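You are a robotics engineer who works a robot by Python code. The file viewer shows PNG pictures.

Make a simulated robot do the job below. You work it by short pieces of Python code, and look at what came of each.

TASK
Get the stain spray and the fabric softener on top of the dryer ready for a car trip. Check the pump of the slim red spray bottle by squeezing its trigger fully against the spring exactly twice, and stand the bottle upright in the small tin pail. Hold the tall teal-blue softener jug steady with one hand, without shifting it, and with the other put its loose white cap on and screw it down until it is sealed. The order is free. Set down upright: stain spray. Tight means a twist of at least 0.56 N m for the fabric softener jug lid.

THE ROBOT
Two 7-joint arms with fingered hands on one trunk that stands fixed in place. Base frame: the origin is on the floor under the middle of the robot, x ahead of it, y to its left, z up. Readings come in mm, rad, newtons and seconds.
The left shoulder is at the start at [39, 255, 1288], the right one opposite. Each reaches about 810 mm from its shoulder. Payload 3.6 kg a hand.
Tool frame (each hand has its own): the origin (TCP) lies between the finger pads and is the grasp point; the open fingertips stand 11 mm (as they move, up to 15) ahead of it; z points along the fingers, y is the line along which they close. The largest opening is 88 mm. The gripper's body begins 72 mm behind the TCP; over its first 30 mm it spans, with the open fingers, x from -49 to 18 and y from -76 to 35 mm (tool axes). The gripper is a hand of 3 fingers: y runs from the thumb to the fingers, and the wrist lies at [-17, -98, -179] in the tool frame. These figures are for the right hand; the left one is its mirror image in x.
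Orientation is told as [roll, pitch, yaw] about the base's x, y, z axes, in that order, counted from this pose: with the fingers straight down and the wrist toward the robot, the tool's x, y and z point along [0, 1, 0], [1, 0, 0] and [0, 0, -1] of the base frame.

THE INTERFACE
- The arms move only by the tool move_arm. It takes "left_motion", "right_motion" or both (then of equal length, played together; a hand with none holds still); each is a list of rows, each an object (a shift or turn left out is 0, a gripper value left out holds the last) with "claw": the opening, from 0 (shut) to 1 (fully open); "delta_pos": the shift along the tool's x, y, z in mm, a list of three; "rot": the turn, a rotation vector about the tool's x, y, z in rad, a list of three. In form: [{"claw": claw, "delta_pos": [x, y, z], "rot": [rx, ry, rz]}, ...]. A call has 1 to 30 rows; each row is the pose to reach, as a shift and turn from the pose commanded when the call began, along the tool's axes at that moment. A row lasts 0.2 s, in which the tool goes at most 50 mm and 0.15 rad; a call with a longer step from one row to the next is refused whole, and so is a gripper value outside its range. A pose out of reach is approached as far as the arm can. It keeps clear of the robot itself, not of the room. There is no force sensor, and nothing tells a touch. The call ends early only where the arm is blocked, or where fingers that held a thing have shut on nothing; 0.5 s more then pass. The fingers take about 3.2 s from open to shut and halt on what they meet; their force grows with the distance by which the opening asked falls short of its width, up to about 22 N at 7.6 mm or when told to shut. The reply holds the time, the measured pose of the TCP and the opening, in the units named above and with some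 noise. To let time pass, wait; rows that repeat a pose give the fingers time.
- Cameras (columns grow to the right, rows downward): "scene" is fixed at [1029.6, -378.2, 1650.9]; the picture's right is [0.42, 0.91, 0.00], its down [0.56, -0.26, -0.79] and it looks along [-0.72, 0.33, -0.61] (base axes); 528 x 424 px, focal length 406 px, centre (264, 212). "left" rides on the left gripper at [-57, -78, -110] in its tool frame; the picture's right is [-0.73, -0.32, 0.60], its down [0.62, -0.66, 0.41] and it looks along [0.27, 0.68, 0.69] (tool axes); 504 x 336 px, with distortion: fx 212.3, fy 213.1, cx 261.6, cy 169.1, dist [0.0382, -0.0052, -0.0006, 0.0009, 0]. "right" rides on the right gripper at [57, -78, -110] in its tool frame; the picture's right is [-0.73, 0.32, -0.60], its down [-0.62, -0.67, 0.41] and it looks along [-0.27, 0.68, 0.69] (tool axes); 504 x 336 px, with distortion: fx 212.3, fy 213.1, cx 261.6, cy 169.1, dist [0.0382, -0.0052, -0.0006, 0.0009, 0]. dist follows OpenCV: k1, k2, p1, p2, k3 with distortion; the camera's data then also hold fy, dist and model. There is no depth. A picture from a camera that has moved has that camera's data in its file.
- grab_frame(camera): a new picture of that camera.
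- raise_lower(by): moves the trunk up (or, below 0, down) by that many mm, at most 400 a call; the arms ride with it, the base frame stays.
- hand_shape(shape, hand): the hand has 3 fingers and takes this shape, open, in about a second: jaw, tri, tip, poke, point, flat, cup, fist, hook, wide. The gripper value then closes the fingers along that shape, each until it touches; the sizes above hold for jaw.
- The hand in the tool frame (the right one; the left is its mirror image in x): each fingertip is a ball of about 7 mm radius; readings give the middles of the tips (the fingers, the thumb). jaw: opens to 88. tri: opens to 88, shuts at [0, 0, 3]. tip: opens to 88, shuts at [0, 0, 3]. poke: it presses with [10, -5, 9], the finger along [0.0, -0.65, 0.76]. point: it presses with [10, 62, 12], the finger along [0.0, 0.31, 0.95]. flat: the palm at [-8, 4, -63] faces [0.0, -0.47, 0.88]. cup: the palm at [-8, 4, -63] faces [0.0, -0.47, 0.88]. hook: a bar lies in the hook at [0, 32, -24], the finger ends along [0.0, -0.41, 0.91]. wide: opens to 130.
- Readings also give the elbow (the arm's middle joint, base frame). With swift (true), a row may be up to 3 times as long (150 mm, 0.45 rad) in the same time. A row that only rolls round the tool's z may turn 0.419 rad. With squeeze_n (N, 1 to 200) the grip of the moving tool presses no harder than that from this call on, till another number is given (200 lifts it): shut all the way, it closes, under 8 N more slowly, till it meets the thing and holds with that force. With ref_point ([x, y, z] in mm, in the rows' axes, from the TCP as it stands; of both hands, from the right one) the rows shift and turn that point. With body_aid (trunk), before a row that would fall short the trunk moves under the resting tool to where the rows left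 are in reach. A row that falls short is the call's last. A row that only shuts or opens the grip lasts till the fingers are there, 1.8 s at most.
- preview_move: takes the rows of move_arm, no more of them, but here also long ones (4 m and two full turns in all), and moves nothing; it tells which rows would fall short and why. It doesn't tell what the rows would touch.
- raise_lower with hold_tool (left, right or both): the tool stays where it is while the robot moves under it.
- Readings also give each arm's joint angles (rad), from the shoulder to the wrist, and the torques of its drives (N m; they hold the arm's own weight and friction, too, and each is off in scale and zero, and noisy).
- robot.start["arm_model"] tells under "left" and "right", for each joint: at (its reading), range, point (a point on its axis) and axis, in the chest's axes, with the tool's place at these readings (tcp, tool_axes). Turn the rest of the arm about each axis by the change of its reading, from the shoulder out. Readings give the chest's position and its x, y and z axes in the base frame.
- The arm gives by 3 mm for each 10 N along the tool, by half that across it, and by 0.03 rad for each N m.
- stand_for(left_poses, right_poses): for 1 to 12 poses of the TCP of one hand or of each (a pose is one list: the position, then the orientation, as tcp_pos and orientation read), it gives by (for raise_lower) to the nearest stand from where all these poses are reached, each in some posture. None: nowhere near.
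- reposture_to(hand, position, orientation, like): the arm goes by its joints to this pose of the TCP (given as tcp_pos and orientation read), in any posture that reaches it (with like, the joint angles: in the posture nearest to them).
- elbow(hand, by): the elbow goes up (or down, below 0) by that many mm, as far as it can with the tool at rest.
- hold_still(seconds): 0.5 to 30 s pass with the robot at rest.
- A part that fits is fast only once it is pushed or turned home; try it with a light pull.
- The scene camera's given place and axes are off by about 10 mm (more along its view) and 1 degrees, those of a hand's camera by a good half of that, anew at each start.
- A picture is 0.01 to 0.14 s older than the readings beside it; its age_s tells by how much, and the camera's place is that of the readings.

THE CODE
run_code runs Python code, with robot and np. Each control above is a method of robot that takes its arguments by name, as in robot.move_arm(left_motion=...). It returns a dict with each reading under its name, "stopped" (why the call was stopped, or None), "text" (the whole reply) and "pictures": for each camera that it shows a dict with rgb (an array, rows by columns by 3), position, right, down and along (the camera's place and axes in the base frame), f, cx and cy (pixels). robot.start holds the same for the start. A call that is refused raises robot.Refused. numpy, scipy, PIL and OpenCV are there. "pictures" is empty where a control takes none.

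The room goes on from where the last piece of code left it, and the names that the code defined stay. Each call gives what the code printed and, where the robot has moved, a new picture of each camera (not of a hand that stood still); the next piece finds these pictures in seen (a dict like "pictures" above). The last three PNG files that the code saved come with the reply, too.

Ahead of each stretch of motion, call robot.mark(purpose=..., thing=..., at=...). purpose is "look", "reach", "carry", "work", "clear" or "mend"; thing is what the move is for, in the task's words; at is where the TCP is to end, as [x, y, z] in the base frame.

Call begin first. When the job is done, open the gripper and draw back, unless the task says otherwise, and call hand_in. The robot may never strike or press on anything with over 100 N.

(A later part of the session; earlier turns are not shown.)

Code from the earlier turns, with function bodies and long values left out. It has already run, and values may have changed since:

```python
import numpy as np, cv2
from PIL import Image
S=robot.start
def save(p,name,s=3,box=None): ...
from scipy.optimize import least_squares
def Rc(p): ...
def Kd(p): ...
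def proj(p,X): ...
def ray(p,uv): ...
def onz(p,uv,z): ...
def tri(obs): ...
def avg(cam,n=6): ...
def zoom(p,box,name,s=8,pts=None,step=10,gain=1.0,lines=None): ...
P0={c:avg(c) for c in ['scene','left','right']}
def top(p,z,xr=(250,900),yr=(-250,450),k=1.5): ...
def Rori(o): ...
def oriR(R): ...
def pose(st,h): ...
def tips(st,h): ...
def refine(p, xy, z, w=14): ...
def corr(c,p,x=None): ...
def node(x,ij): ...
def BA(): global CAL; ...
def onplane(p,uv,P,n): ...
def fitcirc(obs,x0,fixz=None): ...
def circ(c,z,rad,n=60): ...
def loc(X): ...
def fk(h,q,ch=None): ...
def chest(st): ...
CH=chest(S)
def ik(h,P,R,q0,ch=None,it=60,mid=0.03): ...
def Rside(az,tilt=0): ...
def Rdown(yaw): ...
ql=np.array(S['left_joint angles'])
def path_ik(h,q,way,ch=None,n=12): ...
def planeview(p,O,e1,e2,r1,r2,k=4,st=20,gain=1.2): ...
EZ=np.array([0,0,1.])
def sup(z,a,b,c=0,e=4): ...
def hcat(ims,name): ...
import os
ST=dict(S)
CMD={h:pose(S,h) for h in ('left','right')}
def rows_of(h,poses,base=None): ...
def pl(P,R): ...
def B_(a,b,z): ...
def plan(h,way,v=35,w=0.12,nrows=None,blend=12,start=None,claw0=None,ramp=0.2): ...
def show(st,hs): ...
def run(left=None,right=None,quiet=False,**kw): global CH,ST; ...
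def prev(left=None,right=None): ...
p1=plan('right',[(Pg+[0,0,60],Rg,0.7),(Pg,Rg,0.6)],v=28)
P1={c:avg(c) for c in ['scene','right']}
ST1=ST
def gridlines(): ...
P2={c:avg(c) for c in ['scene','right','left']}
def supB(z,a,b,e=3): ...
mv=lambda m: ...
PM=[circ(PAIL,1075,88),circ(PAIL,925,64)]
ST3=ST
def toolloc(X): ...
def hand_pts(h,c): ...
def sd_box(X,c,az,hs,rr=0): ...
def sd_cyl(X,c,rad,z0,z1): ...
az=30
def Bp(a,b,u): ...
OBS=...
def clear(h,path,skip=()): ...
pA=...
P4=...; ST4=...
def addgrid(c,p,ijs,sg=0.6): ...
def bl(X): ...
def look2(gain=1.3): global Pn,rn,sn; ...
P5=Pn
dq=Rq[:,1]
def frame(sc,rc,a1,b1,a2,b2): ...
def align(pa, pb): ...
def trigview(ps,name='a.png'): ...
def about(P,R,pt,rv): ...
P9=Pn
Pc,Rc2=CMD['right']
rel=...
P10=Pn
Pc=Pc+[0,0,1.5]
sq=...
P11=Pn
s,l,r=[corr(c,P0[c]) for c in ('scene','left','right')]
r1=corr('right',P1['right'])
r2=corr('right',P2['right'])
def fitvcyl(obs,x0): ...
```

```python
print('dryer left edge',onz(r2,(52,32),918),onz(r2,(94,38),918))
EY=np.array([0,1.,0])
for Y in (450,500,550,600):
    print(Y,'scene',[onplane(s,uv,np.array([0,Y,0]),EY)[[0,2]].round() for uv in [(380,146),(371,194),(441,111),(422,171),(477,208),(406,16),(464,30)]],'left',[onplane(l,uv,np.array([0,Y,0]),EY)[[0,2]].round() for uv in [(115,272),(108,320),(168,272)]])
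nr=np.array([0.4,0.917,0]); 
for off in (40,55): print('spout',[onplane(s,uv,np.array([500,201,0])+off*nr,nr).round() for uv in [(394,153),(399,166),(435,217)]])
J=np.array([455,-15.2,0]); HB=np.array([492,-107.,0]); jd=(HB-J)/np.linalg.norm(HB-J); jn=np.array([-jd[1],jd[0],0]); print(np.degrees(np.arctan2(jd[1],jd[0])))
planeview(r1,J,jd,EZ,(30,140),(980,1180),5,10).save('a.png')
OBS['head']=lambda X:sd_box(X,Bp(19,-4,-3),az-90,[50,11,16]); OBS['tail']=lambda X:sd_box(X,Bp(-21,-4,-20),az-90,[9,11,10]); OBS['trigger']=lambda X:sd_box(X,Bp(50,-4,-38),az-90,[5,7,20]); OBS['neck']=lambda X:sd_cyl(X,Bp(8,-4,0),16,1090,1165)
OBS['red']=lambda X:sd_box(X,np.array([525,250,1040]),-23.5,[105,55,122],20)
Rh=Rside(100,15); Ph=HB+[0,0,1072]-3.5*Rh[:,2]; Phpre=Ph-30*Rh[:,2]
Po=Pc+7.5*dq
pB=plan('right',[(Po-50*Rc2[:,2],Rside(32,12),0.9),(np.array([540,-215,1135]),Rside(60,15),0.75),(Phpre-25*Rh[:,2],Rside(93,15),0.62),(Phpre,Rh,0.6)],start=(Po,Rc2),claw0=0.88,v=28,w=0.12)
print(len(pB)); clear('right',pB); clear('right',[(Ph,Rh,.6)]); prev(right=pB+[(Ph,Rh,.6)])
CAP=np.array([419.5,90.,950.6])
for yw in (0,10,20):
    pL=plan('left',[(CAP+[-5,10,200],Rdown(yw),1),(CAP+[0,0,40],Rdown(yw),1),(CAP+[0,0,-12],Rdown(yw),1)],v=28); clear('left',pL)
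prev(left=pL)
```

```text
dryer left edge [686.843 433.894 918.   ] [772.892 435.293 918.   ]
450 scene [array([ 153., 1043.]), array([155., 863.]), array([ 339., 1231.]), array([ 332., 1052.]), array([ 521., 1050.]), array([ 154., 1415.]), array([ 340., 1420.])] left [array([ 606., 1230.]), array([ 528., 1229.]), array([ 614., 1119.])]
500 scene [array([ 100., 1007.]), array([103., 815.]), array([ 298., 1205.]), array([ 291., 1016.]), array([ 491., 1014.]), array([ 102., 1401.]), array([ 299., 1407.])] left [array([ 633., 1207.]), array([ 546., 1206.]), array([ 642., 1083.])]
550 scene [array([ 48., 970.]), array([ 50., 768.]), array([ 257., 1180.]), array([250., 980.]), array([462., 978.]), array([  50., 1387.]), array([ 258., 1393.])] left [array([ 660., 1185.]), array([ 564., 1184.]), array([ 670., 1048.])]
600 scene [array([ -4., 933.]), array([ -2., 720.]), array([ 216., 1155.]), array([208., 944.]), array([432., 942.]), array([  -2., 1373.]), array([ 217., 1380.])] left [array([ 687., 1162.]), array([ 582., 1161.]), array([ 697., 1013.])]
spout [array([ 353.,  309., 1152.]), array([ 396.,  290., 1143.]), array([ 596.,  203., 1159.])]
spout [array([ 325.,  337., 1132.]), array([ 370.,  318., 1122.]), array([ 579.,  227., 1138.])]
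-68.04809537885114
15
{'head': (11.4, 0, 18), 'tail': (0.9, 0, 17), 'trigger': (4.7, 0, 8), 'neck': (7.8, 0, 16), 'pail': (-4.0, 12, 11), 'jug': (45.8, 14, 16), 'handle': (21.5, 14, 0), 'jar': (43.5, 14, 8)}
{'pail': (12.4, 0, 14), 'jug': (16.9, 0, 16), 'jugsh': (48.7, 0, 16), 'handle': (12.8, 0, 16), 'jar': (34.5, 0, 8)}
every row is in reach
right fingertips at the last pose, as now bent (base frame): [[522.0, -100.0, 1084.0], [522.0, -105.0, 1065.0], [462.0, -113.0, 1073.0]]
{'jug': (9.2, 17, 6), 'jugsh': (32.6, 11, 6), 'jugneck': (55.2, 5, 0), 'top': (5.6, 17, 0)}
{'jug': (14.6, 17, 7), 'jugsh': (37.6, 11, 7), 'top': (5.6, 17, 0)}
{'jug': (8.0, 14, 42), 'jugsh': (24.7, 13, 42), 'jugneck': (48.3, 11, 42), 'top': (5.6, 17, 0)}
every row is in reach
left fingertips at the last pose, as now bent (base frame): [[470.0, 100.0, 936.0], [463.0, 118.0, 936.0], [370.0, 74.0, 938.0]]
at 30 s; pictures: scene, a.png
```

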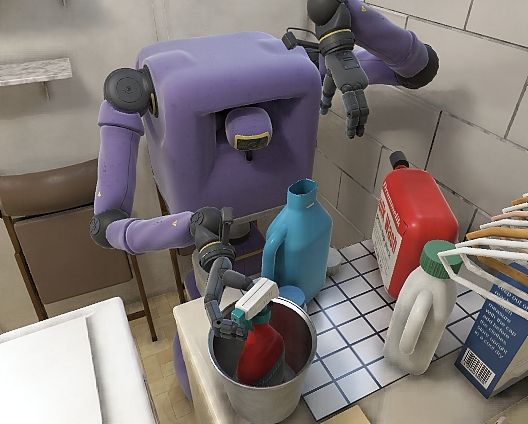

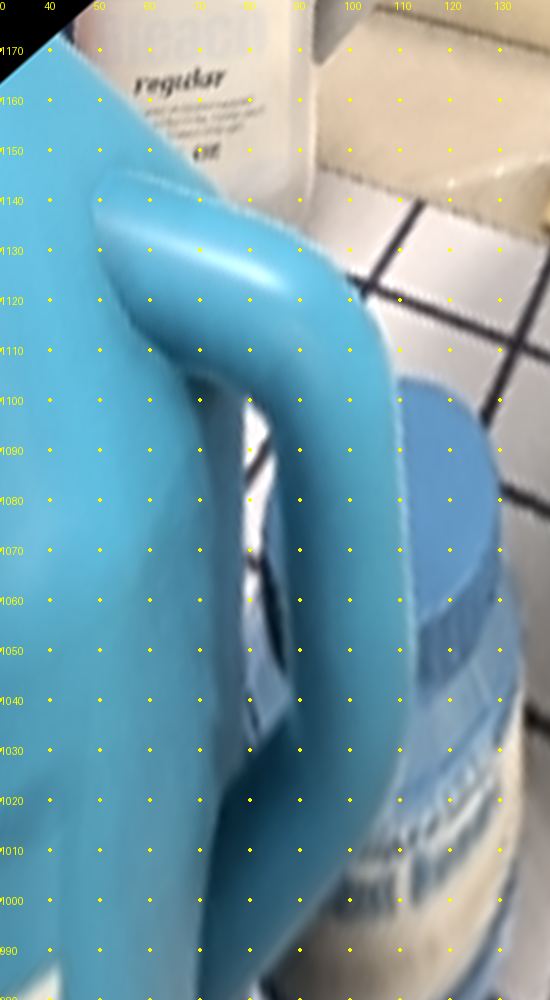

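```python
print('label corner',tri([(s,(401.5,238)),(l,(273.5,211)),(r2,(16,65.5))]))
print('label corner low',tri([(s,(385.5,289)),(l,(309,228)),(r2,(31,125))]))
def boxl(c,azd,a,b,z,e=6):
    t=np.linspace(0,2*np.pi,80); x=a*np.sign(np.cos(t))*abs(np.cos(t))**(2/e); y=b*np.sign(np.sin(t))*abs(np.sin(t))**(2/e); k=np.radians(azd)
    return np.stack([c[0]+x*np.cos(k)-y*np.sin(k),c[1]+x*np.sin(k)+y*np.cos(k),np.full(80,z)],1)
RM=[boxl((525,245),-23.5,100,46,z) for z in (925,1120)]
zoom(s,(340,130,480,310),'a.png',6,lines=[proj(s,m) for m in RM])
def sim(h,q,path,ch,mid):
    out=[]
    P,R,_,_=fk(h,q,ch)
    for ps in path:
        q,e,er,pts=ik(h,np.array(ps[0]),ps[1],q,ch,it=12,mid=mid); out.append((q,e+300*er,pts))
    return out
for mid in (0,0.03,0.2):
    print('mid',mid)
    for a,b,pth in [(S,ST1,p1),(ST3,ST4,pA)]:
        o_=sim('right',np.array(a['right_joint angles']),pth,chest(b),mid)[-1]; print(o_[0].round(2),o_[2][3].round(),'true',b['right_joint angles'],b['right_elbow'])
    for dz in (0,100,150):
        ch=(CH[0]+[0,0,dz],CH[1])
        pL=plan('left',[(CAP+[-5,10,200],Rdown(10),1),(CAP+[0,0,40],Rdown(10),1),(CAP+[0,0,-12],Rdown(10),1)],v=28,start=(CMD['left'][0]+[0,0,dz],CMD['left'][1]))
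        oo=sim('left',ql,pL,ch,mid); sp=np.array([345,318,1145.]); best=1e9
        for q,e,pts in oo:
            seg=np.vstack([np.linspace(pts[1],pts[3],12),np.linspace(pts[3],pts[5],12)]); best=min(best,np.linalg.norm(seg-sp,axis=1).min())
        print('  dz',dz,'elbow',oo[-1][2][3].round(),'q',oo[-1][0].round(2),'min dist spout',round(best))
```

```text
label corner (array([ 577.285,  150.12 , 1110.076]), [array([ 0.5, -0.1]), array([-0.1, -0.4]), array([-0.9,  0.6])])
label corner low (array([576.347, 147.47 , 961.982]), [array([ 1.4, -0.6]), array([ 1. , -0.1]), array([0.1, 0.6])])
mid 0
[ 1.25  1.05 -0.88  2.24  1.2  -1.5   0.73] [ 209. -514. 1240.] true [1.424, 1.103, -1.07, 2.244, 1.248, -1.417, 0.773] [201.5, -519.8, 1266.0]
[ 0.58  0.53 -0.59  1.9  -0.28 -1.04  2.39] [ 200. -399. 1063.] true [0.606, 0.562, -0.614, 1.925, -0.269, -1.068, 2.409] [202.1, -405.2, 1068.3]
  dz 0 elbow [ 296.  376. 1155.] q [ 1.15  0.48 -1.65  2.02  0.43 -1.61  1.76] min dist spout 44
  dz 100 elbow [ 276.  360. 1212.] q [ 1.    0.43 -1.75  1.77  0.25 -1.41  1.81] min dist spout 77
  dz 150 elbow [ 266.  345. 1241.] q [ 0.92  0.38 -1.78  1.61  0.18 -1.3   1.84] min dist spout 99
mid 0.03
[ 1.38  1.09 -1.04  2.24  1.23 -1.42  0.76] [ 203. -521. 1261.] true [1.424, 1.103, -1.07, 2.244, 1.248, -1.417, 0.773] [201.5, -519.8, 1266.0]
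[ 0.52  0.43 -0.46  1.9  -0.29 -1.01  2.24] [ 192. -372. 1043.] true [0.606, 0.562, -0.614, 1.925, -0.269, -1.068, 2.409] [202.1, -405.2, 1068.3]
  dz 0 elbow [ 308.  373. 1177.] q [ 1.24  0.47 -1.76  2.02  0.48 -1.57  1.84] min dist spout 41
  dz 100 elbow [ 278.  359. 1214.] q [ 1.    0.43 -1.76  1.77  0.26 -1.41  1.82] min dist spout 77
  dz 150 elbow [ 260.  347. 1235.] q [ 0.89  0.39 -1.74  1.61  0.16 -1.31  1.81] min dist spout 99
mid 0.2
[ 1.55  1.13 -1.24  2.24  1.26 -1.34  0.79] [ 197. -525. 1285.] true [1.424, 1.103, -1.07, 2.244, 1.248, -1.417, 0.773] [201.5, -519.8, 1266.0]
[ 0.41  0.13 -0.18  1.9  -0.28 -0.91  1.85] [ 176. -289. 1010.] true [0.606, 0.562, -0.614, 1.925, -0.269, -1.068, 2.409] [202.1, -405.2, 1068.3]
  dz 0 elbow [ 284.  376. 1135.] q [ 1.06  0.49 -1.55  2.02  0.37 -1.65  1.68] min dist spout 43
  dz 100 elbow [ 210.  356. 1146.] q [ 0.64  0.41 -1.3   1.77  0.03 -1.46  1.46] min dist spout 85
  dz 150 elbow [ 177.  336. 1169.] q [ 0.49  0.34 -1.19  1.61 -0.1  -1.32  1.39] min dist spout 110
at 30 s; pictures: a.png
```

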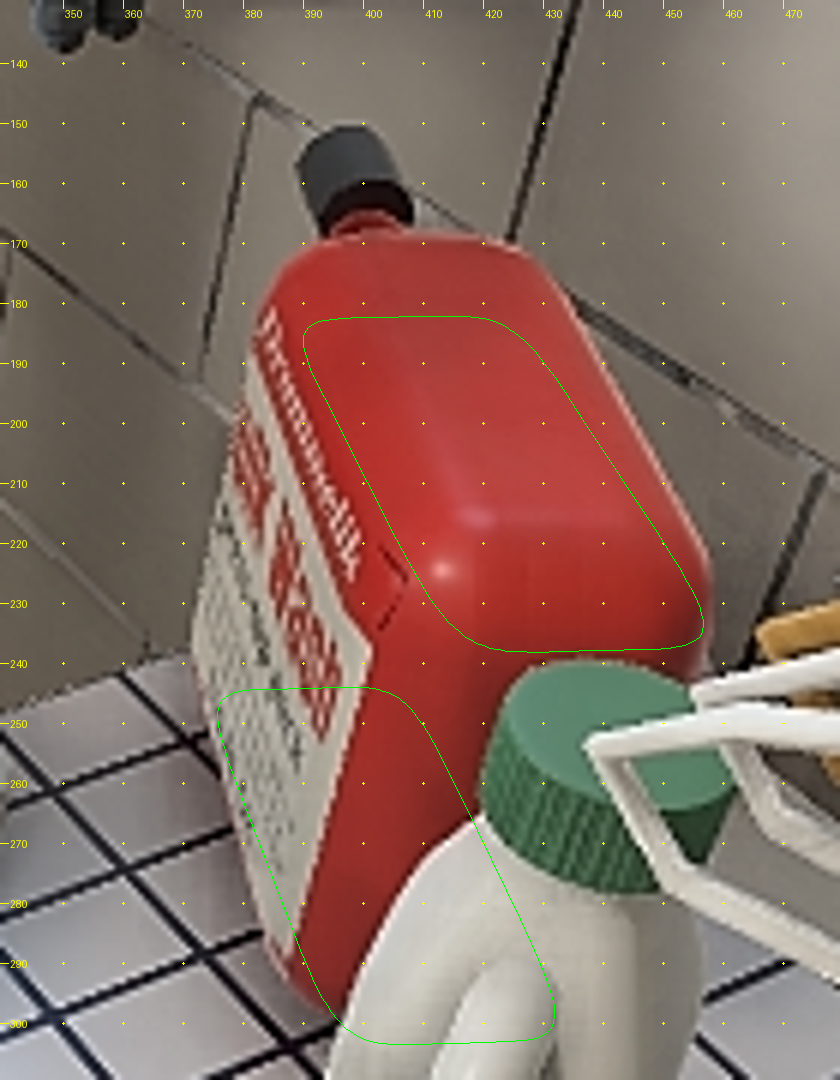

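```python
SP=np.array([[353,309,1152.],[385,295,1147],[335,325,1140]])
def armclear(oo):
    best=1e9; b2=1e9
    for q,e,pts in oo:
        seg=np.vstack([np.linspace(pts[1],pts[3],12),np.linspace(pts[3],pts[5],12)]); best=min(best,np.linalg.norm(seg[:,None]-SP[None],axis=2).min()); b2=min(b2,OBS['red'](seg).min())
    return round(best),round(b2)
OBS['red']=lambda X:sd_box(X,np.array([520,237,1040]),-23.5,[112,58,122],20)
def hold_raise(h,q,dz,P,R):
    for t in np.linspace(0,1,15)[1:]: q,e,er,pts=ik(h,P,R,q,(CH[0]+[0,0,dz*t],CH[1]),it=12,mid=0.01)
    return q
Rh=Rside(92,18); Ph=HB+[0,0,1076]-3.5*Rh[:,2]; Phpre=Ph-28*Rh[:,2]
Pback=Po-50*Rc2[:,2]+[0,0,2]; Rback=Rside(32,13)
pB=plan('right',[(np.array([535,-205,1140]),Rside(58,17),0.75),(Phpre-22*Rh[:,2]+[-4,0,6],Rside(85,18),0.62),(Phpre,Rh,0.58)],start=(Pback,Rback),claw0=0.88,v=28,w=0.12)
clear('right',pB); clear('right',[(Ph,Rh,.58)])
for dz in (150,180,210):
    ch=(CH[0]+[0,0,dz],CH[1]); print('dz',dz)
    q=hold_raise('left',ql,dz,*CMD['left'])
    pL=plan('left',[(CAP+[-5,10,200],Rdown(10),1),(CAP+[0,0,40],Rdown(10),1),(CAP+[0,0,-12],Rdown(10),1)],v=28)
    oo=sim('left',q,pL,ch,0.01); print(' cap elbow',oo[-1][2][3].round(),armclear(oo))
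    pU=plan('left',[(CAP+[0,5,280],Rdown(10)),(J+[0,0,1240],Rdown(50)),(J+[0,0,1205],Rdown(55))],start=pL[-1][:2]); oo=sim('left',oo[-1][0],pU,ch,0.01); print(' on',oo[-1][0].round(2),round(max(o[1] for o in oo),1),oo[-1][2][3].round())
    oo=sim('left',oo[-1][0],[(J+[0,0,1203],Rdown(y)) for y in range(50,-171,-10)],ch,0.01); print(' err',[round(o[1]) for o in oo],oo[-3][0].round(2),armclear(oo))
    q=hold_raise('right',np.array(ST['right_joint angles']),dz,Pback,Rback)
    oo=sim('right',q,pB+[(Ph,Rh)],ch,0.01); print(' right',[round(o[1]) for o in oo],q.round(2),oo[-1][0].round(2),oo[-1][2][3].round())
```

```text
{'head': (29.7, 0, 0), 'tail': (38.1, 0, 16), 'trigger': (33.2, 0, 0), 'neck': (38.0, 2, 0), 'pail': (6.9, 10, 11), 'jug': (38.7, 10, 16), 'handle': (18.9, 10, 0), 'jar': (49.5, 10, 8)}
{'pail': (15.1, 0, 11), 'jug': (12.3, 0, 16), 'jugsh': (42.5, 0, 16), 'handle': (11.0, 0, 16), 'jar': (38.6, 0, 8)}
dz 150
 cap elbow [ 270.  344. 1246.] (97, 108)
 on [ 1.53 -0.09 -1.65  1.44  1.09 -2.    2.42] 0.0 [ 346.  200. 1410.]
 err [0, 0, 0, 0, 0, 0, 0, 0, 0, 0, 0, 0, 0, 0, 0, 0, 0, 0, 0, 0, 0, 0, 0] [ 1.49  0.   -1.52  0.91  2.08 -1.62 -1.71] (248, 231)
 right [0, 0, 0, 0, 0, 0, 0, 0, 0, 0, 0, 0] [ 0.3   0.41 -0.47  1.64 -0.62 -0.62  2.55] [ 0.65  0.74 -1.2   1.46 -0.12  0.24  2.34] [ 189. -443. 1241.]
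dz 180
 cap elbow [ 260.  334. 1260.] (111, 115)
 on [ 1.44 -0.09 -1.64  1.42  0.98 -1.99  2.41] 0.0 [ 342.  199. 1412.]
 err [0, 0, 0, 0, 0, 0, 0, 0, 0, 0, 0, 0, 0, 0, 0, 0, 0, 0, 0, 0, 0, 0, 0] [ 1.45 -0.01 -1.57  0.88  2.07 -1.58 -1.76] (265, 238)
 right [0, 0, 0, 0, 0, 0, 0, 0, 0, 0, 0, 0] [ 0.27  0.36 -0.44  1.54 -0.75 -0.54  2.63] [ 0.56  0.66 -1.08  1.34 -0.32  0.33  2.43] [ 179. -423. 1246.]
dz 210
 cap elbow [ 249.  321. 1275.] (125, 122)
 on [ 1.34 -0.09 -1.62  1.38  0.87 -1.99  2.37] 0.0 [ 335.  198. 1412.]
 err [0, 0, 0, 0, 0, 0, 0, 0, 0, 0, 0, 0, 0, 0, 0, 0, 0, 0, 0, 0, 0, 0, 0] [ 1.41 -0.03 -1.6   0.82  2.06 -1.55 -1.81] (281, 241)
 right [0, 0, 0, 0, 0, 0, 0, 0, 0, 0, 0, 0] [ 0.25  0.29 -0.39  1.43 -0.91 -0.44  2.73] [ 0.47  0.55 -0.92  1.21 -0.52  0.43  2.49] [ 168. -396. 1252.]
at 30 s; pictures: none, as the robot has not moved
```

```python
robot.mark(purpose='clear',thing='stain spray bottle',at=Pback.tolist())
Pd=Pc-[0,0,1.5]
rel=[(Pd-0.5*dq,Rc2,49/88),(Pd+1.5*dq,Rc2,54/88),(Pd+4*dq,Rc2,59/88),(Pd+6*dq,Rc2,64/88),(Pd+7*dq,Rc2,69/88),(Pd+7*dq,Rc2,75/88)]
run(right=rel+plan('right',[(Pd+7*dq-25*Rc2[:,2]-[0,0,2],Rc2,0.86),(Pback,Rback,0.86)],start=rel[-1][:2],claw0=75/88,v=16,w=0.08,blend=5))
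robot.mark(purpose='reach',thing='white cap and fabric softener jug',at=(CAP+[0,0,-12]).tolist())
st=robot.raise_lower(by=180,hold_tool='both'); ST={**ST,**st}; CH=chest(ST); print(st['text']); show(ST,['left','right'])
```

```text
t 33.4 stopped None chest [22.8, -0.9, 1288.9]
right [ 603.2 -240.7 1145.2] dP [-1.  -2.2  2.2] dR [ 0.     0.005 -0.001] w 74.9 tips [[10.0, 44.7, 4.0], [-10.6, 44.6, 3.9], [0.2, -45.9, 1.7]] 
  q [0.574, 0.639, -0.592, 1.984, -0.192, -1.049, 2.393] tau [10.2, 2.68, 3.41, 3.7, -0.68, 0.35, -0.07] elbow [187.8, -428.2, 1075.7]
clock: 36.7
left_tcp_pos: [436.1, 67.2, 1319.2]
left_orientation: [0.002, 0.004, 0.002]
left_width: 87.6
left_shape: jaw
left_fingertips: [[-10.1, 50.7, 2.7], [9.4, 50.8, 2.4], [0.1, -50.2, 1.0]]
left_joint angles: [1.436, 0.449, -1.316, 2.066, 0.892, -1.773, 1.454]
left_joint torques: [13.16, 0.0, 5.95, 0.36, -0.51, -0.09, -0.06]
left_elbow: [311.1, 364.2, 1435.7]
right_tcp_pos: [603.6, -239.5, 1144.3]
right_orientation: [1.34, 0.003, -1.013]
right_width: 74.9
right_shape: jaw
right_fingertips: [[10.0, 44.7, 4.0], [-10.6, 44.6, 3.9], [0.2, -45.9, 1.7]]
right_joint angles: [0.328, 0.436, -0.585, 1.492, -0.744, -0.602, 2.772]
right_joint torques: [10.02, 1.86, 2.72, 4.92, -0.51, 0.01, -0.1]
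right_elbow: [136.2, -371.7, 1199.4]
trunk travel left (down, up): [-610.0, 147.0]
chest position: [4.9, -0.8, 1468.5]
chest axes: [[1.0, 0.0, -0.0074], [0.0, 1.0, 0.0003], [0.0074, -0.0003, 1.0]]
t 36.7 stopped None chest [4.9, -0.8, 1468.5]
left [ 436.1   67.2 1319.2] dP [ 1.5  2.1 -2.5] dR [0.002 0.004 0.002] w 87.6 tips [[-10.1, 50.7, 2.7], [9.4, 50.8, 2.4], [0.1, -50.2, 1.0]] 
  q [1.436, 0.449, -1.316, 2.066, 0.892, -1.773, 1.454] tau [13.16, 0.0, 5.95, 0.36, -0.51, -0.09, -0.06] elbow [311.1, 364.2, 1435.7]
right [ 603.6 -239.5 1144.3] dP [-0.6 -1.   1.3] dR [ 0.     0.005 -0.001] w 74.9 tips [[10.0, 44.7, 4.0], [-10.6, 44.6, 3.9], [0.2, -45.9, 1.7]] 
  q [0.328, 0.436, -0.585, 1.492, -0.744, -0.602, 2.772] tau [10.02, 1.86, 2.72, 4.92, -0.51, 0.01, -0.1] elbow [136.2, -371.7, 1199.4]
at 37 s; pictures: scene, right
```

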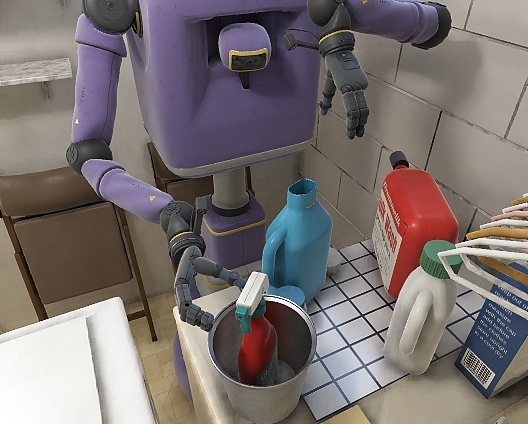

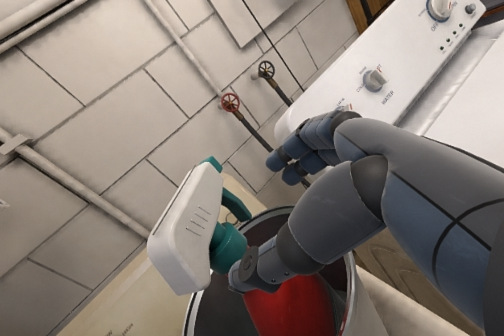

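```python
Pn={c:avg(c,5) for c in ['scene','right']}; P12=Pn; sn,rn=[corr(c,Pn[c]) for c in ('scene','right')]
zoom(rn,(130,130,370,336),'a.png',6,pts=proj(rn,tips(ST,'right')),gain=1.3)
zoom(sn,(190,250,330,424),'b.png',8,pts=proj(sn,tips(ST,'right')),gain=1.3,lines=[proj(sn,m) for m in PM])
```

```text
at 37 s; pictures: a.png, b.png
```

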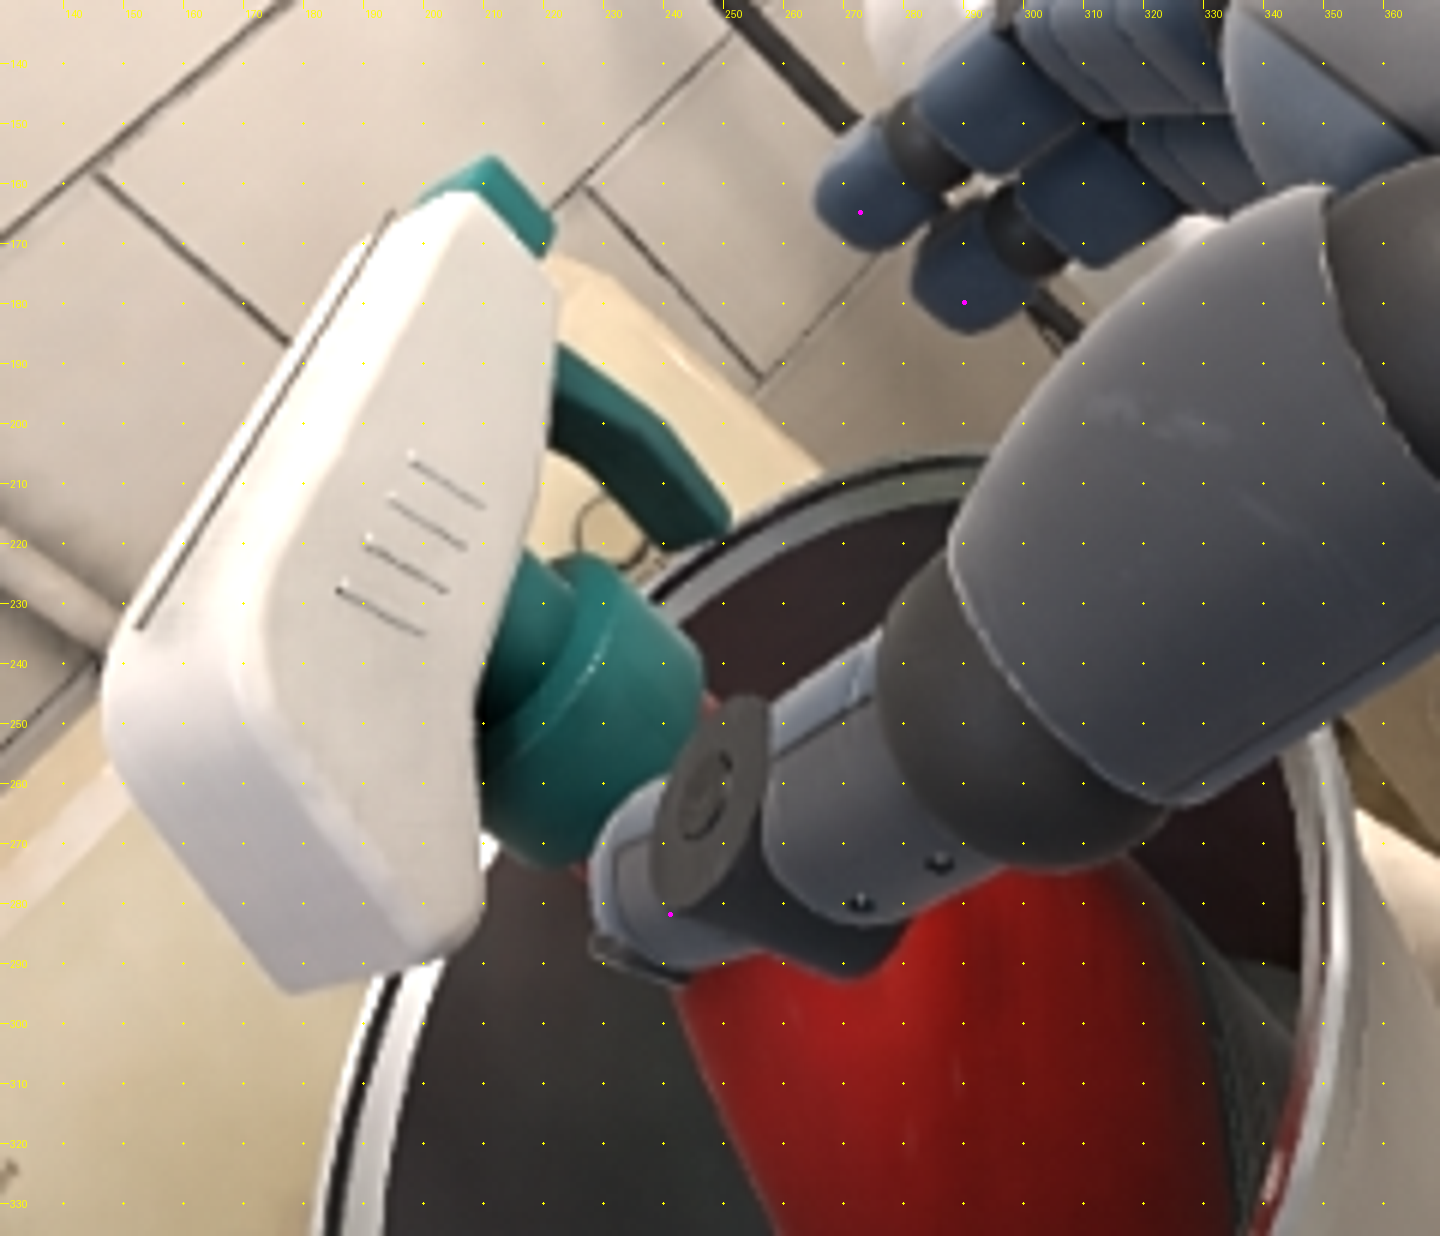

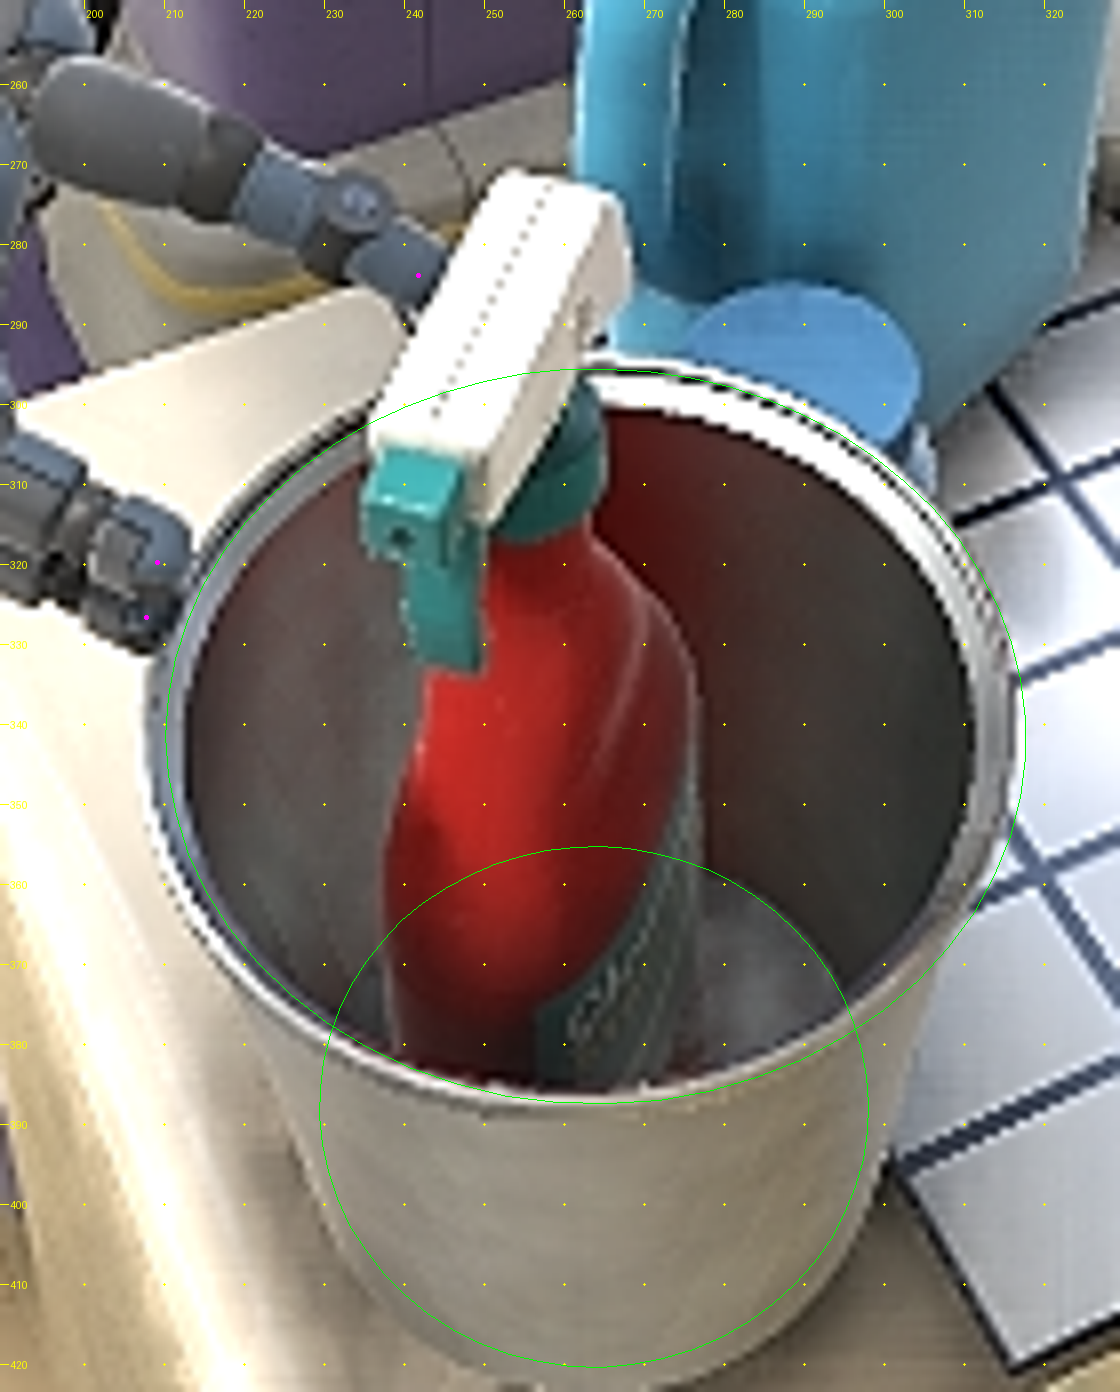

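```python
X1,X2=frame(sn,rn,(258,272.5),(152.5,234.5),(243.5,302),(195,164.5)); print(X1,X2,'az',np.degrees(np.arctan2(*(X2-X1)[[1,0]])))
x,e=fitcirc([(sn,[(252,317),(257,317),(262,314.5),(265,309)]),(rn,[(246.5,241),(246,249),(241,258),(225,273),(219,273.5)])],[635,-195,1130,16]); print('collar bottom',x,e)
for nm,a,b in [('tip-',(242,333),(251,218)),('tip+',(248.5,333.7),(241,221)),('nozzle',(235,310.5),(211.5,155))]:
    print(nm,tri([(sn,a),(rn,b)]))
print(tips(ST,'right'))
dd=X2-X1; dd[2]=0; dd/=np.linalg.norm(dd); azb=np.degrees(np.arctan2(dd[1],dd[0])); C=X1+23*dd; print('axis by head',C)
MB=[boxl(C,azb,49,27,z,3) for z in (928,1033)]+[circ(C,z,15.7) for z in (1131,1148)]
zoom(rn,(130,130,370,336),'a.png',5,gain=1.6,lines=[proj(rn,m) for m in MB])
zoom(sn,(190,250,330,424),'b.png',6,gain=1.6,lines=[proj(sn,m) for m in MB+PM])
```

```text
[-23.3 -24.8  10.2] [38.6 -7.9 13. ] [array([-0.2,  0.2]), array([-1. ,  0.4])] [array([-0.9,  0.4]), array([-1.6,  0.9])]
[ 609.959 -184.034 1190.397] [ 655.579 -229.174 1193.208] az -44.69644191734391
collar bottom [ 626.75  -200.515 1133.599   18.027] [-1.1  0.   0.6  0.9 -0.2  1.   0.3 -0.2 -1.2]
tip- (array([ 653.246, -231.519, 1121.353]), [array([-0.,  0.]), array([-0.1,  0.1])])
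tip+ (array([ 659.959, -223.475, 1123.208]), [array([ 0.1, -0. ]), array([ 0., -0.])])
nozzle (array([ 660.388, -244.551, 1188.399]), [array([-1. ,  0.3]), array([-1.5,  1. ])])
[[ 632.519 -274.175 1152.986]
 [ 628.354 -276.585 1132.955]
 [ 580.747 -199.657 1144.244]]
axis by head [ 626.308 -200.211 1190.397]
at 37 s; pictures: a.png, b.png
```

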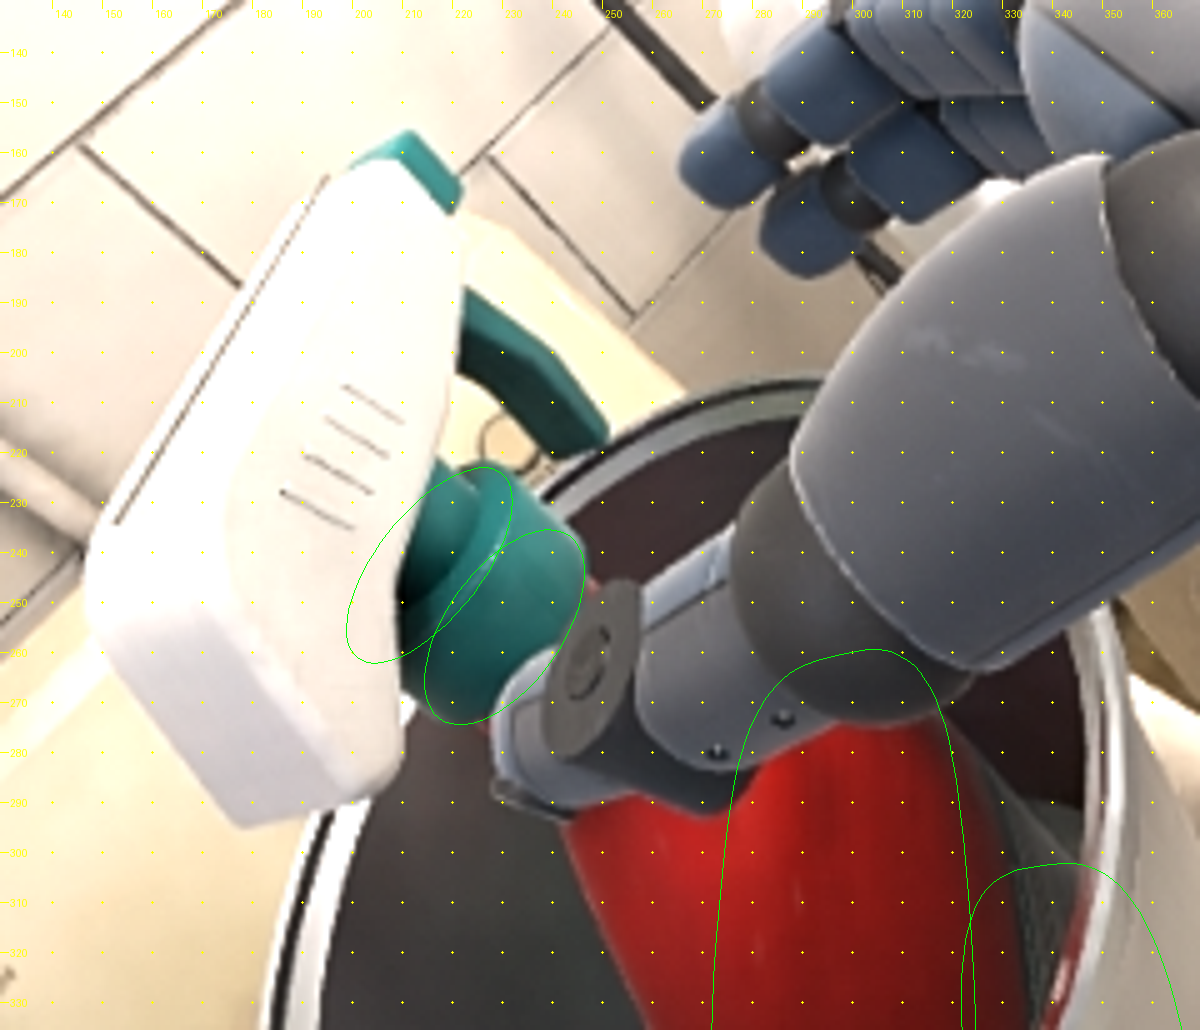

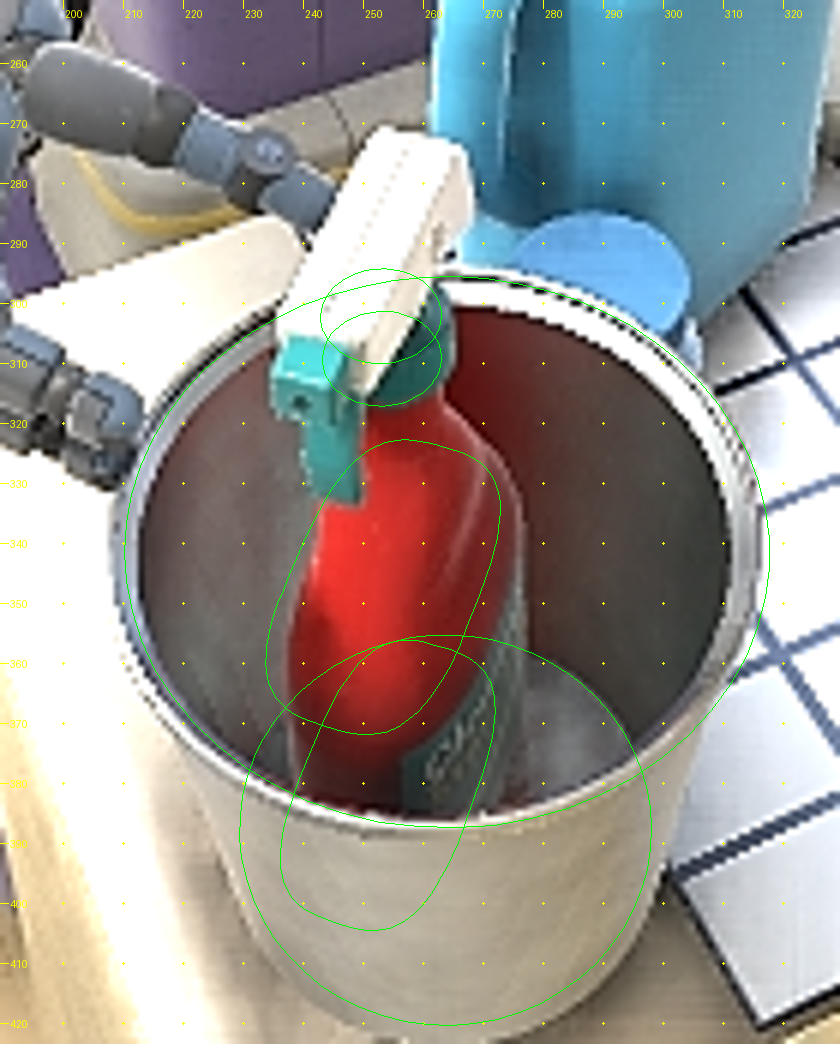

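```python
Pm={c:avg(c,5) for c in ['scene','right']}
for c,b in (('scene',(slice(265,390),slice(225,285))),('right',(slice(150,330),slice(140,340)))):
    print(c,np.abs(Pm[c]['rgb'][b]-P12[c]['rgb'][b]).mean(),np.abs(Pm[c]['rgb'][b]-P12[c]['rgb'][b]).max())
sn,rn=[corr(c,Pm[c]) for c in ('scene','right')]
s4,r4=[corr(c,P4[c]) for c in ('scene','right')]
Xa,Xb=frame(s4,r4,(267.5,281.3),(164.5,219.5),(241.5,308.5),(214,152.5))
da=Xb-Xa; da[2]=0; da/=np.linalg.norm(da); Ca=Xa+23*da; aza=np.degrees(np.arctan2(da[1],da[0])); print(Ca,aza)
MA=[boxl(Ca,aza,49,27,z,3) for z in (928,1033)]+[circ(Ca,z,15.7) for z in (1131,1148)]
zoom(s4,(215,260,300,400),'t1.png',9,gain=1.8,lines=[proj(s4,m) for m in MA],pts=proj(s4,[Xa,Xb]))
zoom(sn,(215,260,300,400),'t2.png',9,gain=1.8,lines=[proj(sn,m) for m in MB],pts=proj(sn,[X1,X2]))
hcat([Image.open('t1.png'),Image.open('t2.png')],'a.png'); os.remove('t1.png'); os.remove('t2.png')
ln=corr('left',avg('left',5)); zoom(ln,(330,0,504,170),'b.png',6,gain=1.3,lines=[proj(ln,m) for m in MB+PM])
```

```text
scene 0.3801066666666667 1.8000000000000114
right 5.564694444444444 13.800000000000011
[-16.2  -2.4  10.6] [48.1 -3.5 12.1] [array([-0.2,  0.2]), array([-0.7,  0.3])] [array([-0.4,  0.1]), array([-0.6,  0.4])]
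[ 644.055 -199.103 1190.774] -60.96561020319094
at 37 s; pictures: a.png, b.png
```

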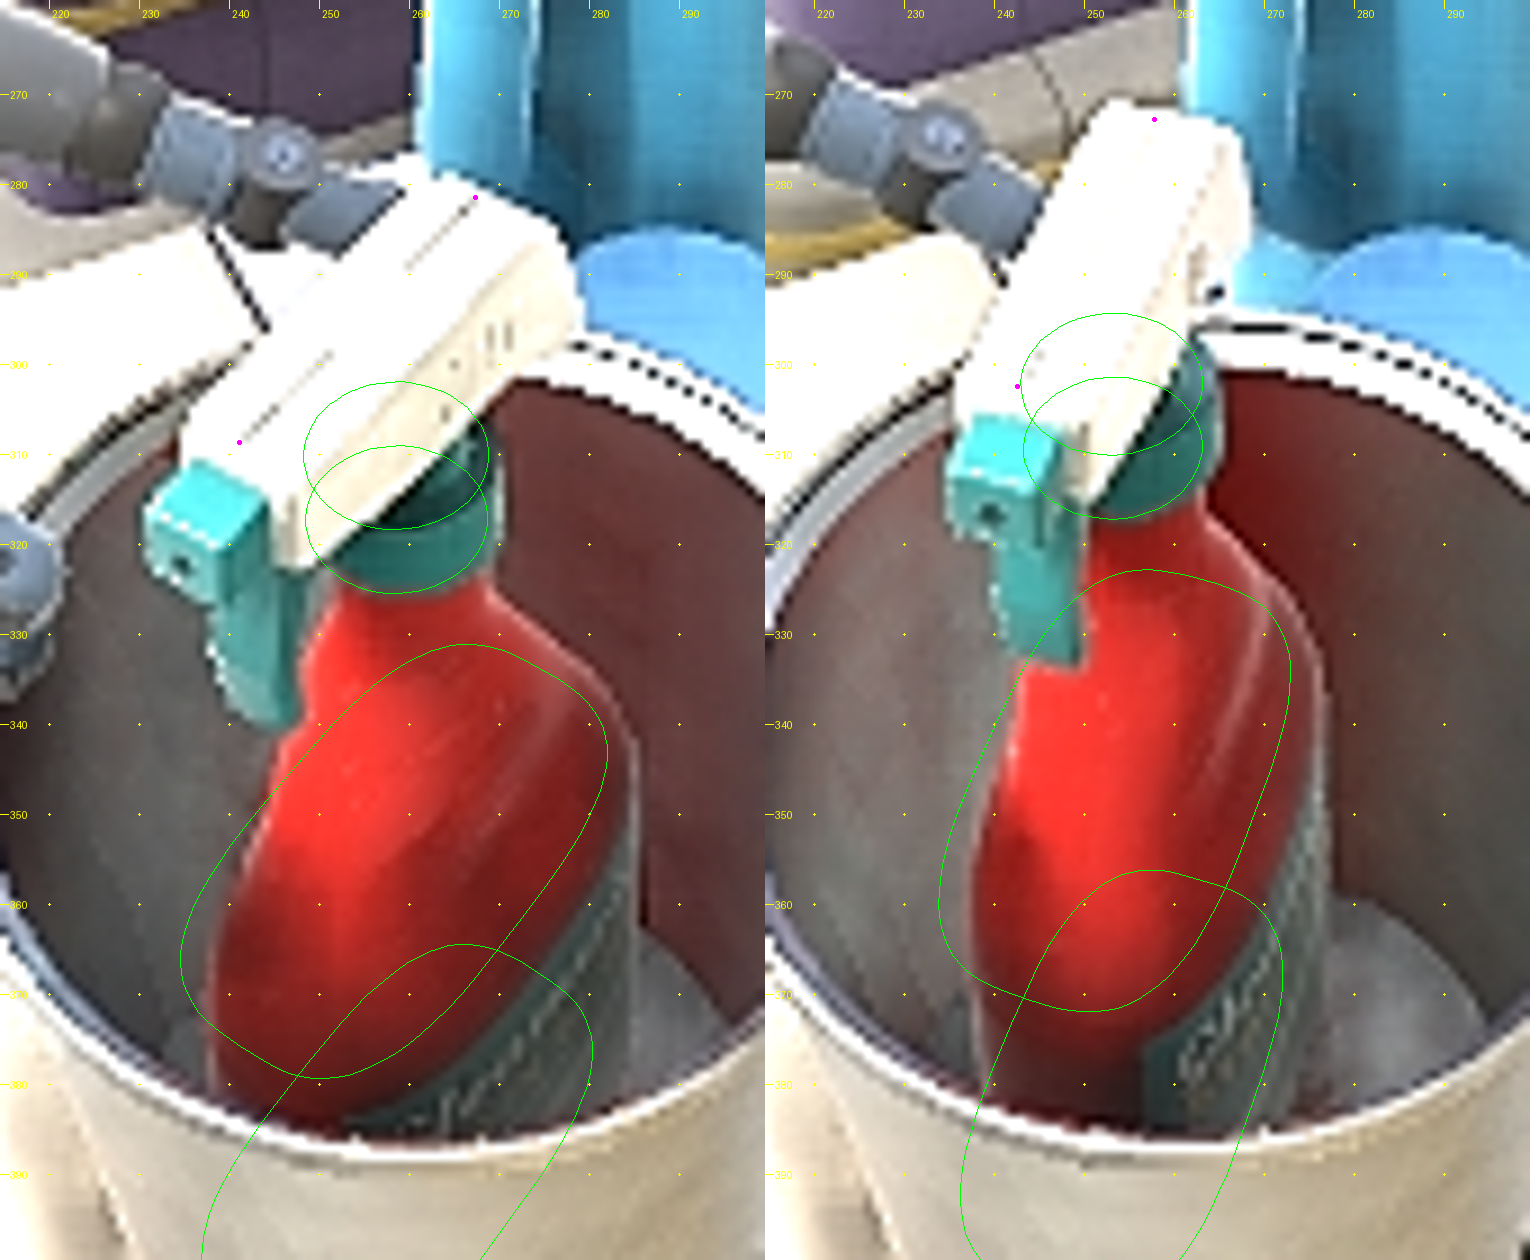

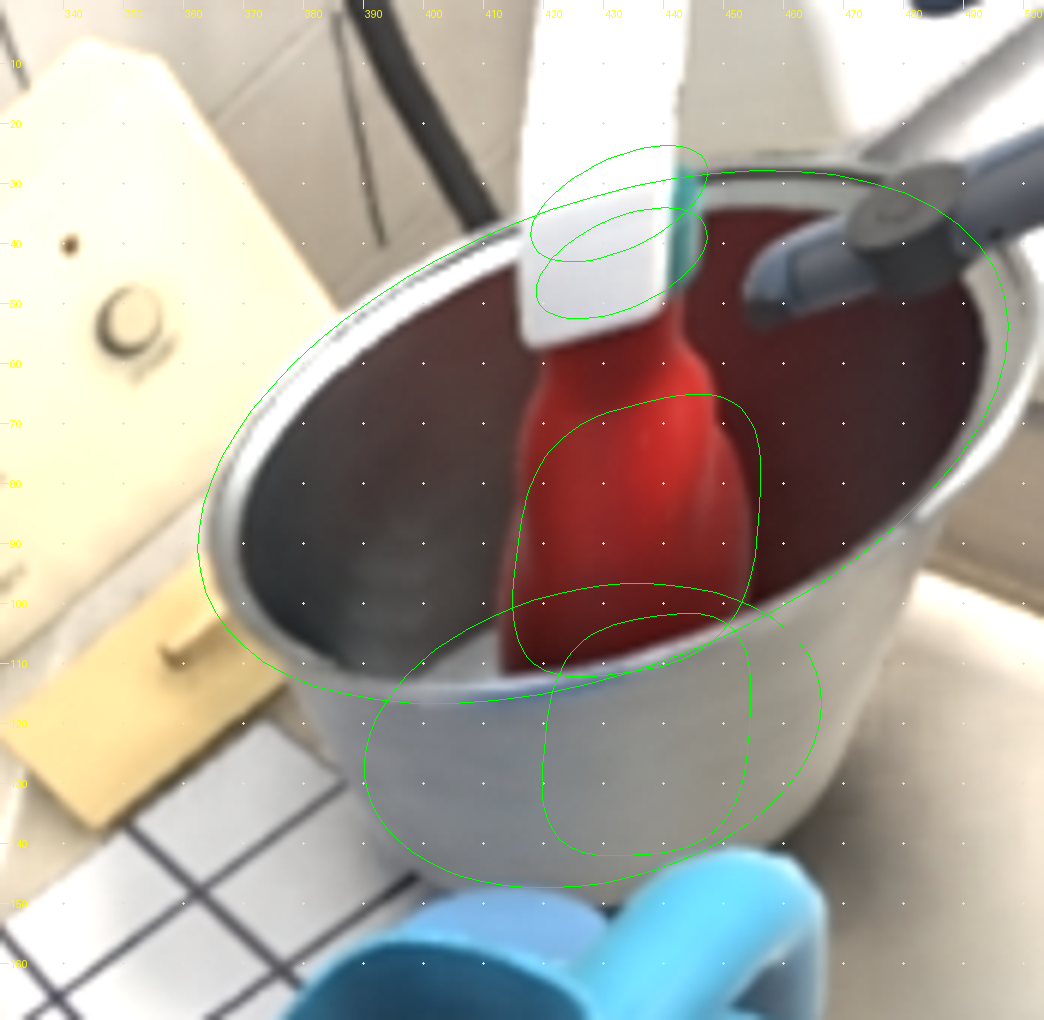

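```python
PL1=avg('left',5)
def Cp(a,z): return np.array([*(C+a*dd)[:2],z])
OBS['head']=lambda X:sd_box(X,Cp(12,1177),azb,[50,11,16]); OBS['tail']=lambda X:sd_box(X,Cp(-29,1160),azb,[9,11,10]); OBS['trigger']=lambda X:sd_box(X,Cp(43,1142),azb,[5,7,20]); OBS['neck']=lambda X:sd_cyl(X,C,16,1090,1165)
CMD['left']=(pose(ST,'left')[0],Rdown(0)); CMD['right']=(pose(ST,'right')[0],Rback)
Rh=Rside(88,20); Ph=HB+[0,0,1078]-3.5*Rh[:,2]; Phpre=Ph-24*Rh[:,2]
pB=plan('right',[(np.array([545,-215,1145]),Rside(50,17),0.75),(np.array([482,-160,1118]),Rside(78,20),0.6),(Phpre,Rh,0.55)],v=26,w=0.11)
clear('right',pB); clear('right',[(Ph,Rh,.55)])
pL=plan('left',[(CAP+[-3,10,250],Rdown(8),1),(CAP+[0,3,95],Rdown(11),1)],v=28,nrows=len(pB)); clear('left',pL); print(len(pB))
txt=robot.preview_move(right_motion=rows_of('right',pB),left_motion=rows_of('left',pL))['text']; print(txt)
if 'fall short' not in txt:
    robot.mark(purpose='reach',thing='fabric softener jug handle and white cap',at=Ph.tolist())
    run(left=pL,right=pB)
```

```text
{'head': (20.9, 0, 16), 'tail': (16.1, 0, 16), 'trigger': (34.9, 0, 0), 'neck': (25.4, 0, 16), 'pail': (12.3, 11, 11), 'jug': (32.4, 11, 16), 'jugsh': (55.4, 11, 16), 'handle': (15.3, 11, 0), 'jar': (51.1, 11, 8)}
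{'pail': (16.5, 0, 11), 'jug': (10.4, 0, 16), 'jugsh': (39.6, 0, 16), 'handle': (9.0, 0, 16), 'jar': (40.8, 0, 8)}
{'jug': (17.9, 11, 7), 'jugsh': (36.8, 11, 7)}
12
every row is in reach
left fingertips at the last pose, as now bent (base frame): [[469.0, 92.0, 1046.0], [465.0, 112.0, 1046.0], [367.0, 83.0, 1048.0]]
right fingertips at the last pose, as now bent (base frame): [[537.0, -127.0, 1096.0], [537.0, -134.0, 1077.0], [446.0, -130.0, 1087.0]]
t 40.0 stopped None chest [4.8, -1.1, 1468.4]
left [ 417.1   92.6 1049. ] dP [-2.4 -0.4  3.4] dR [0.002 0.004 0.004] w 87.6 tips [[-10.1, 50.7, 2.7], [9.4, 50.8, 2.4], [0.1, -50.2, 1.0]] 
  q [0.983, 0.454, -1.677, 1.826, 0.305, -1.47, 1.759] tau [11.41, 0.28, 4.94, 2.68, -0.51, -0.2, -0.07] elbow [264.3, 365.6, 1302.8]
right [ 492.  -134.2 1088.4] dP [ 0.9 -1.4  1. ] dR [0.003 0.002 0.001] w 48.4 tips [[9.9, 31.8, 3.3], [-9.5, 32.5, 2.8], [0.1, -31.7, 2.9]] 
  q [0.541, 0.716, -1.089, 1.401, -0.29, 0.241, 2.447] tau [9.37, 4.06, 3.73, 3.66, 0.0, 0.2, -0.07] elbow [161.4, -439.2, 1259.5]
at 40 s; pictures: scene, right, left
```

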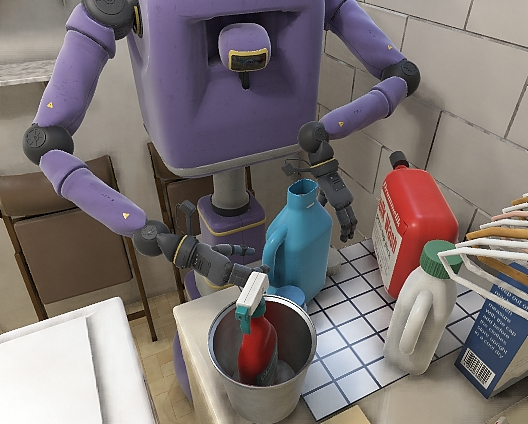

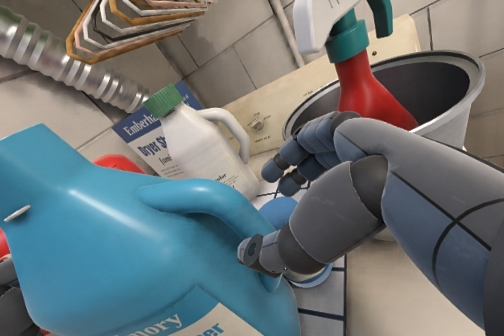

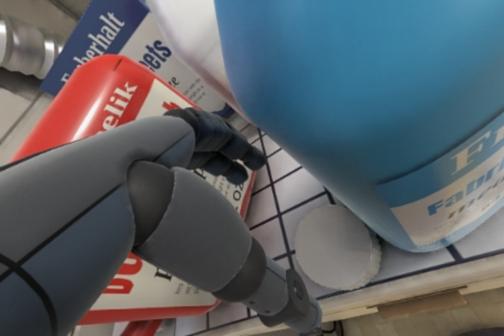

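```python
P13={c:avg(c,5) for c in ['scene','right','left']}; ST13=ST
sn,rn,ln=[corr(c,P13[c]) for c in ('scene','right','left')]
JM=[sup(1207,30,21),sup(1177,30,21),sup(1108,69,49),sup(922,69,49)]
HM=[circ(HB+k*jd,z,12) for k,z in ((1.5,1045),(0,1075),(-1,1100))]
CM=[circ(CAP,950.6,36.7),circ(CAP,919,36.7)]
zoom(rn,(0,100,340,336),'a.png',5,lines=[proj(rn,m) for m in JM[:3]+HM],gain=1.2)
zoom(ln,(190,100,460,336),'b.png',6,lines=[proj(ln,m) for m in CM+JM[3:]+gridlines()],gain=1.3,pts=proj(ln,tips(ST,'left')))
zoom(sn,(220,140,380,320),'c.png',7,lines=[proj(sn,m) for m in CM+HM+JM[:2]],gain=1.3,pts=np.vstack([proj(sn,tips(ST,h)) for h in ('left','right')]))
```

```text
at 40 s; pictures: a.png, b.png, c.png
```

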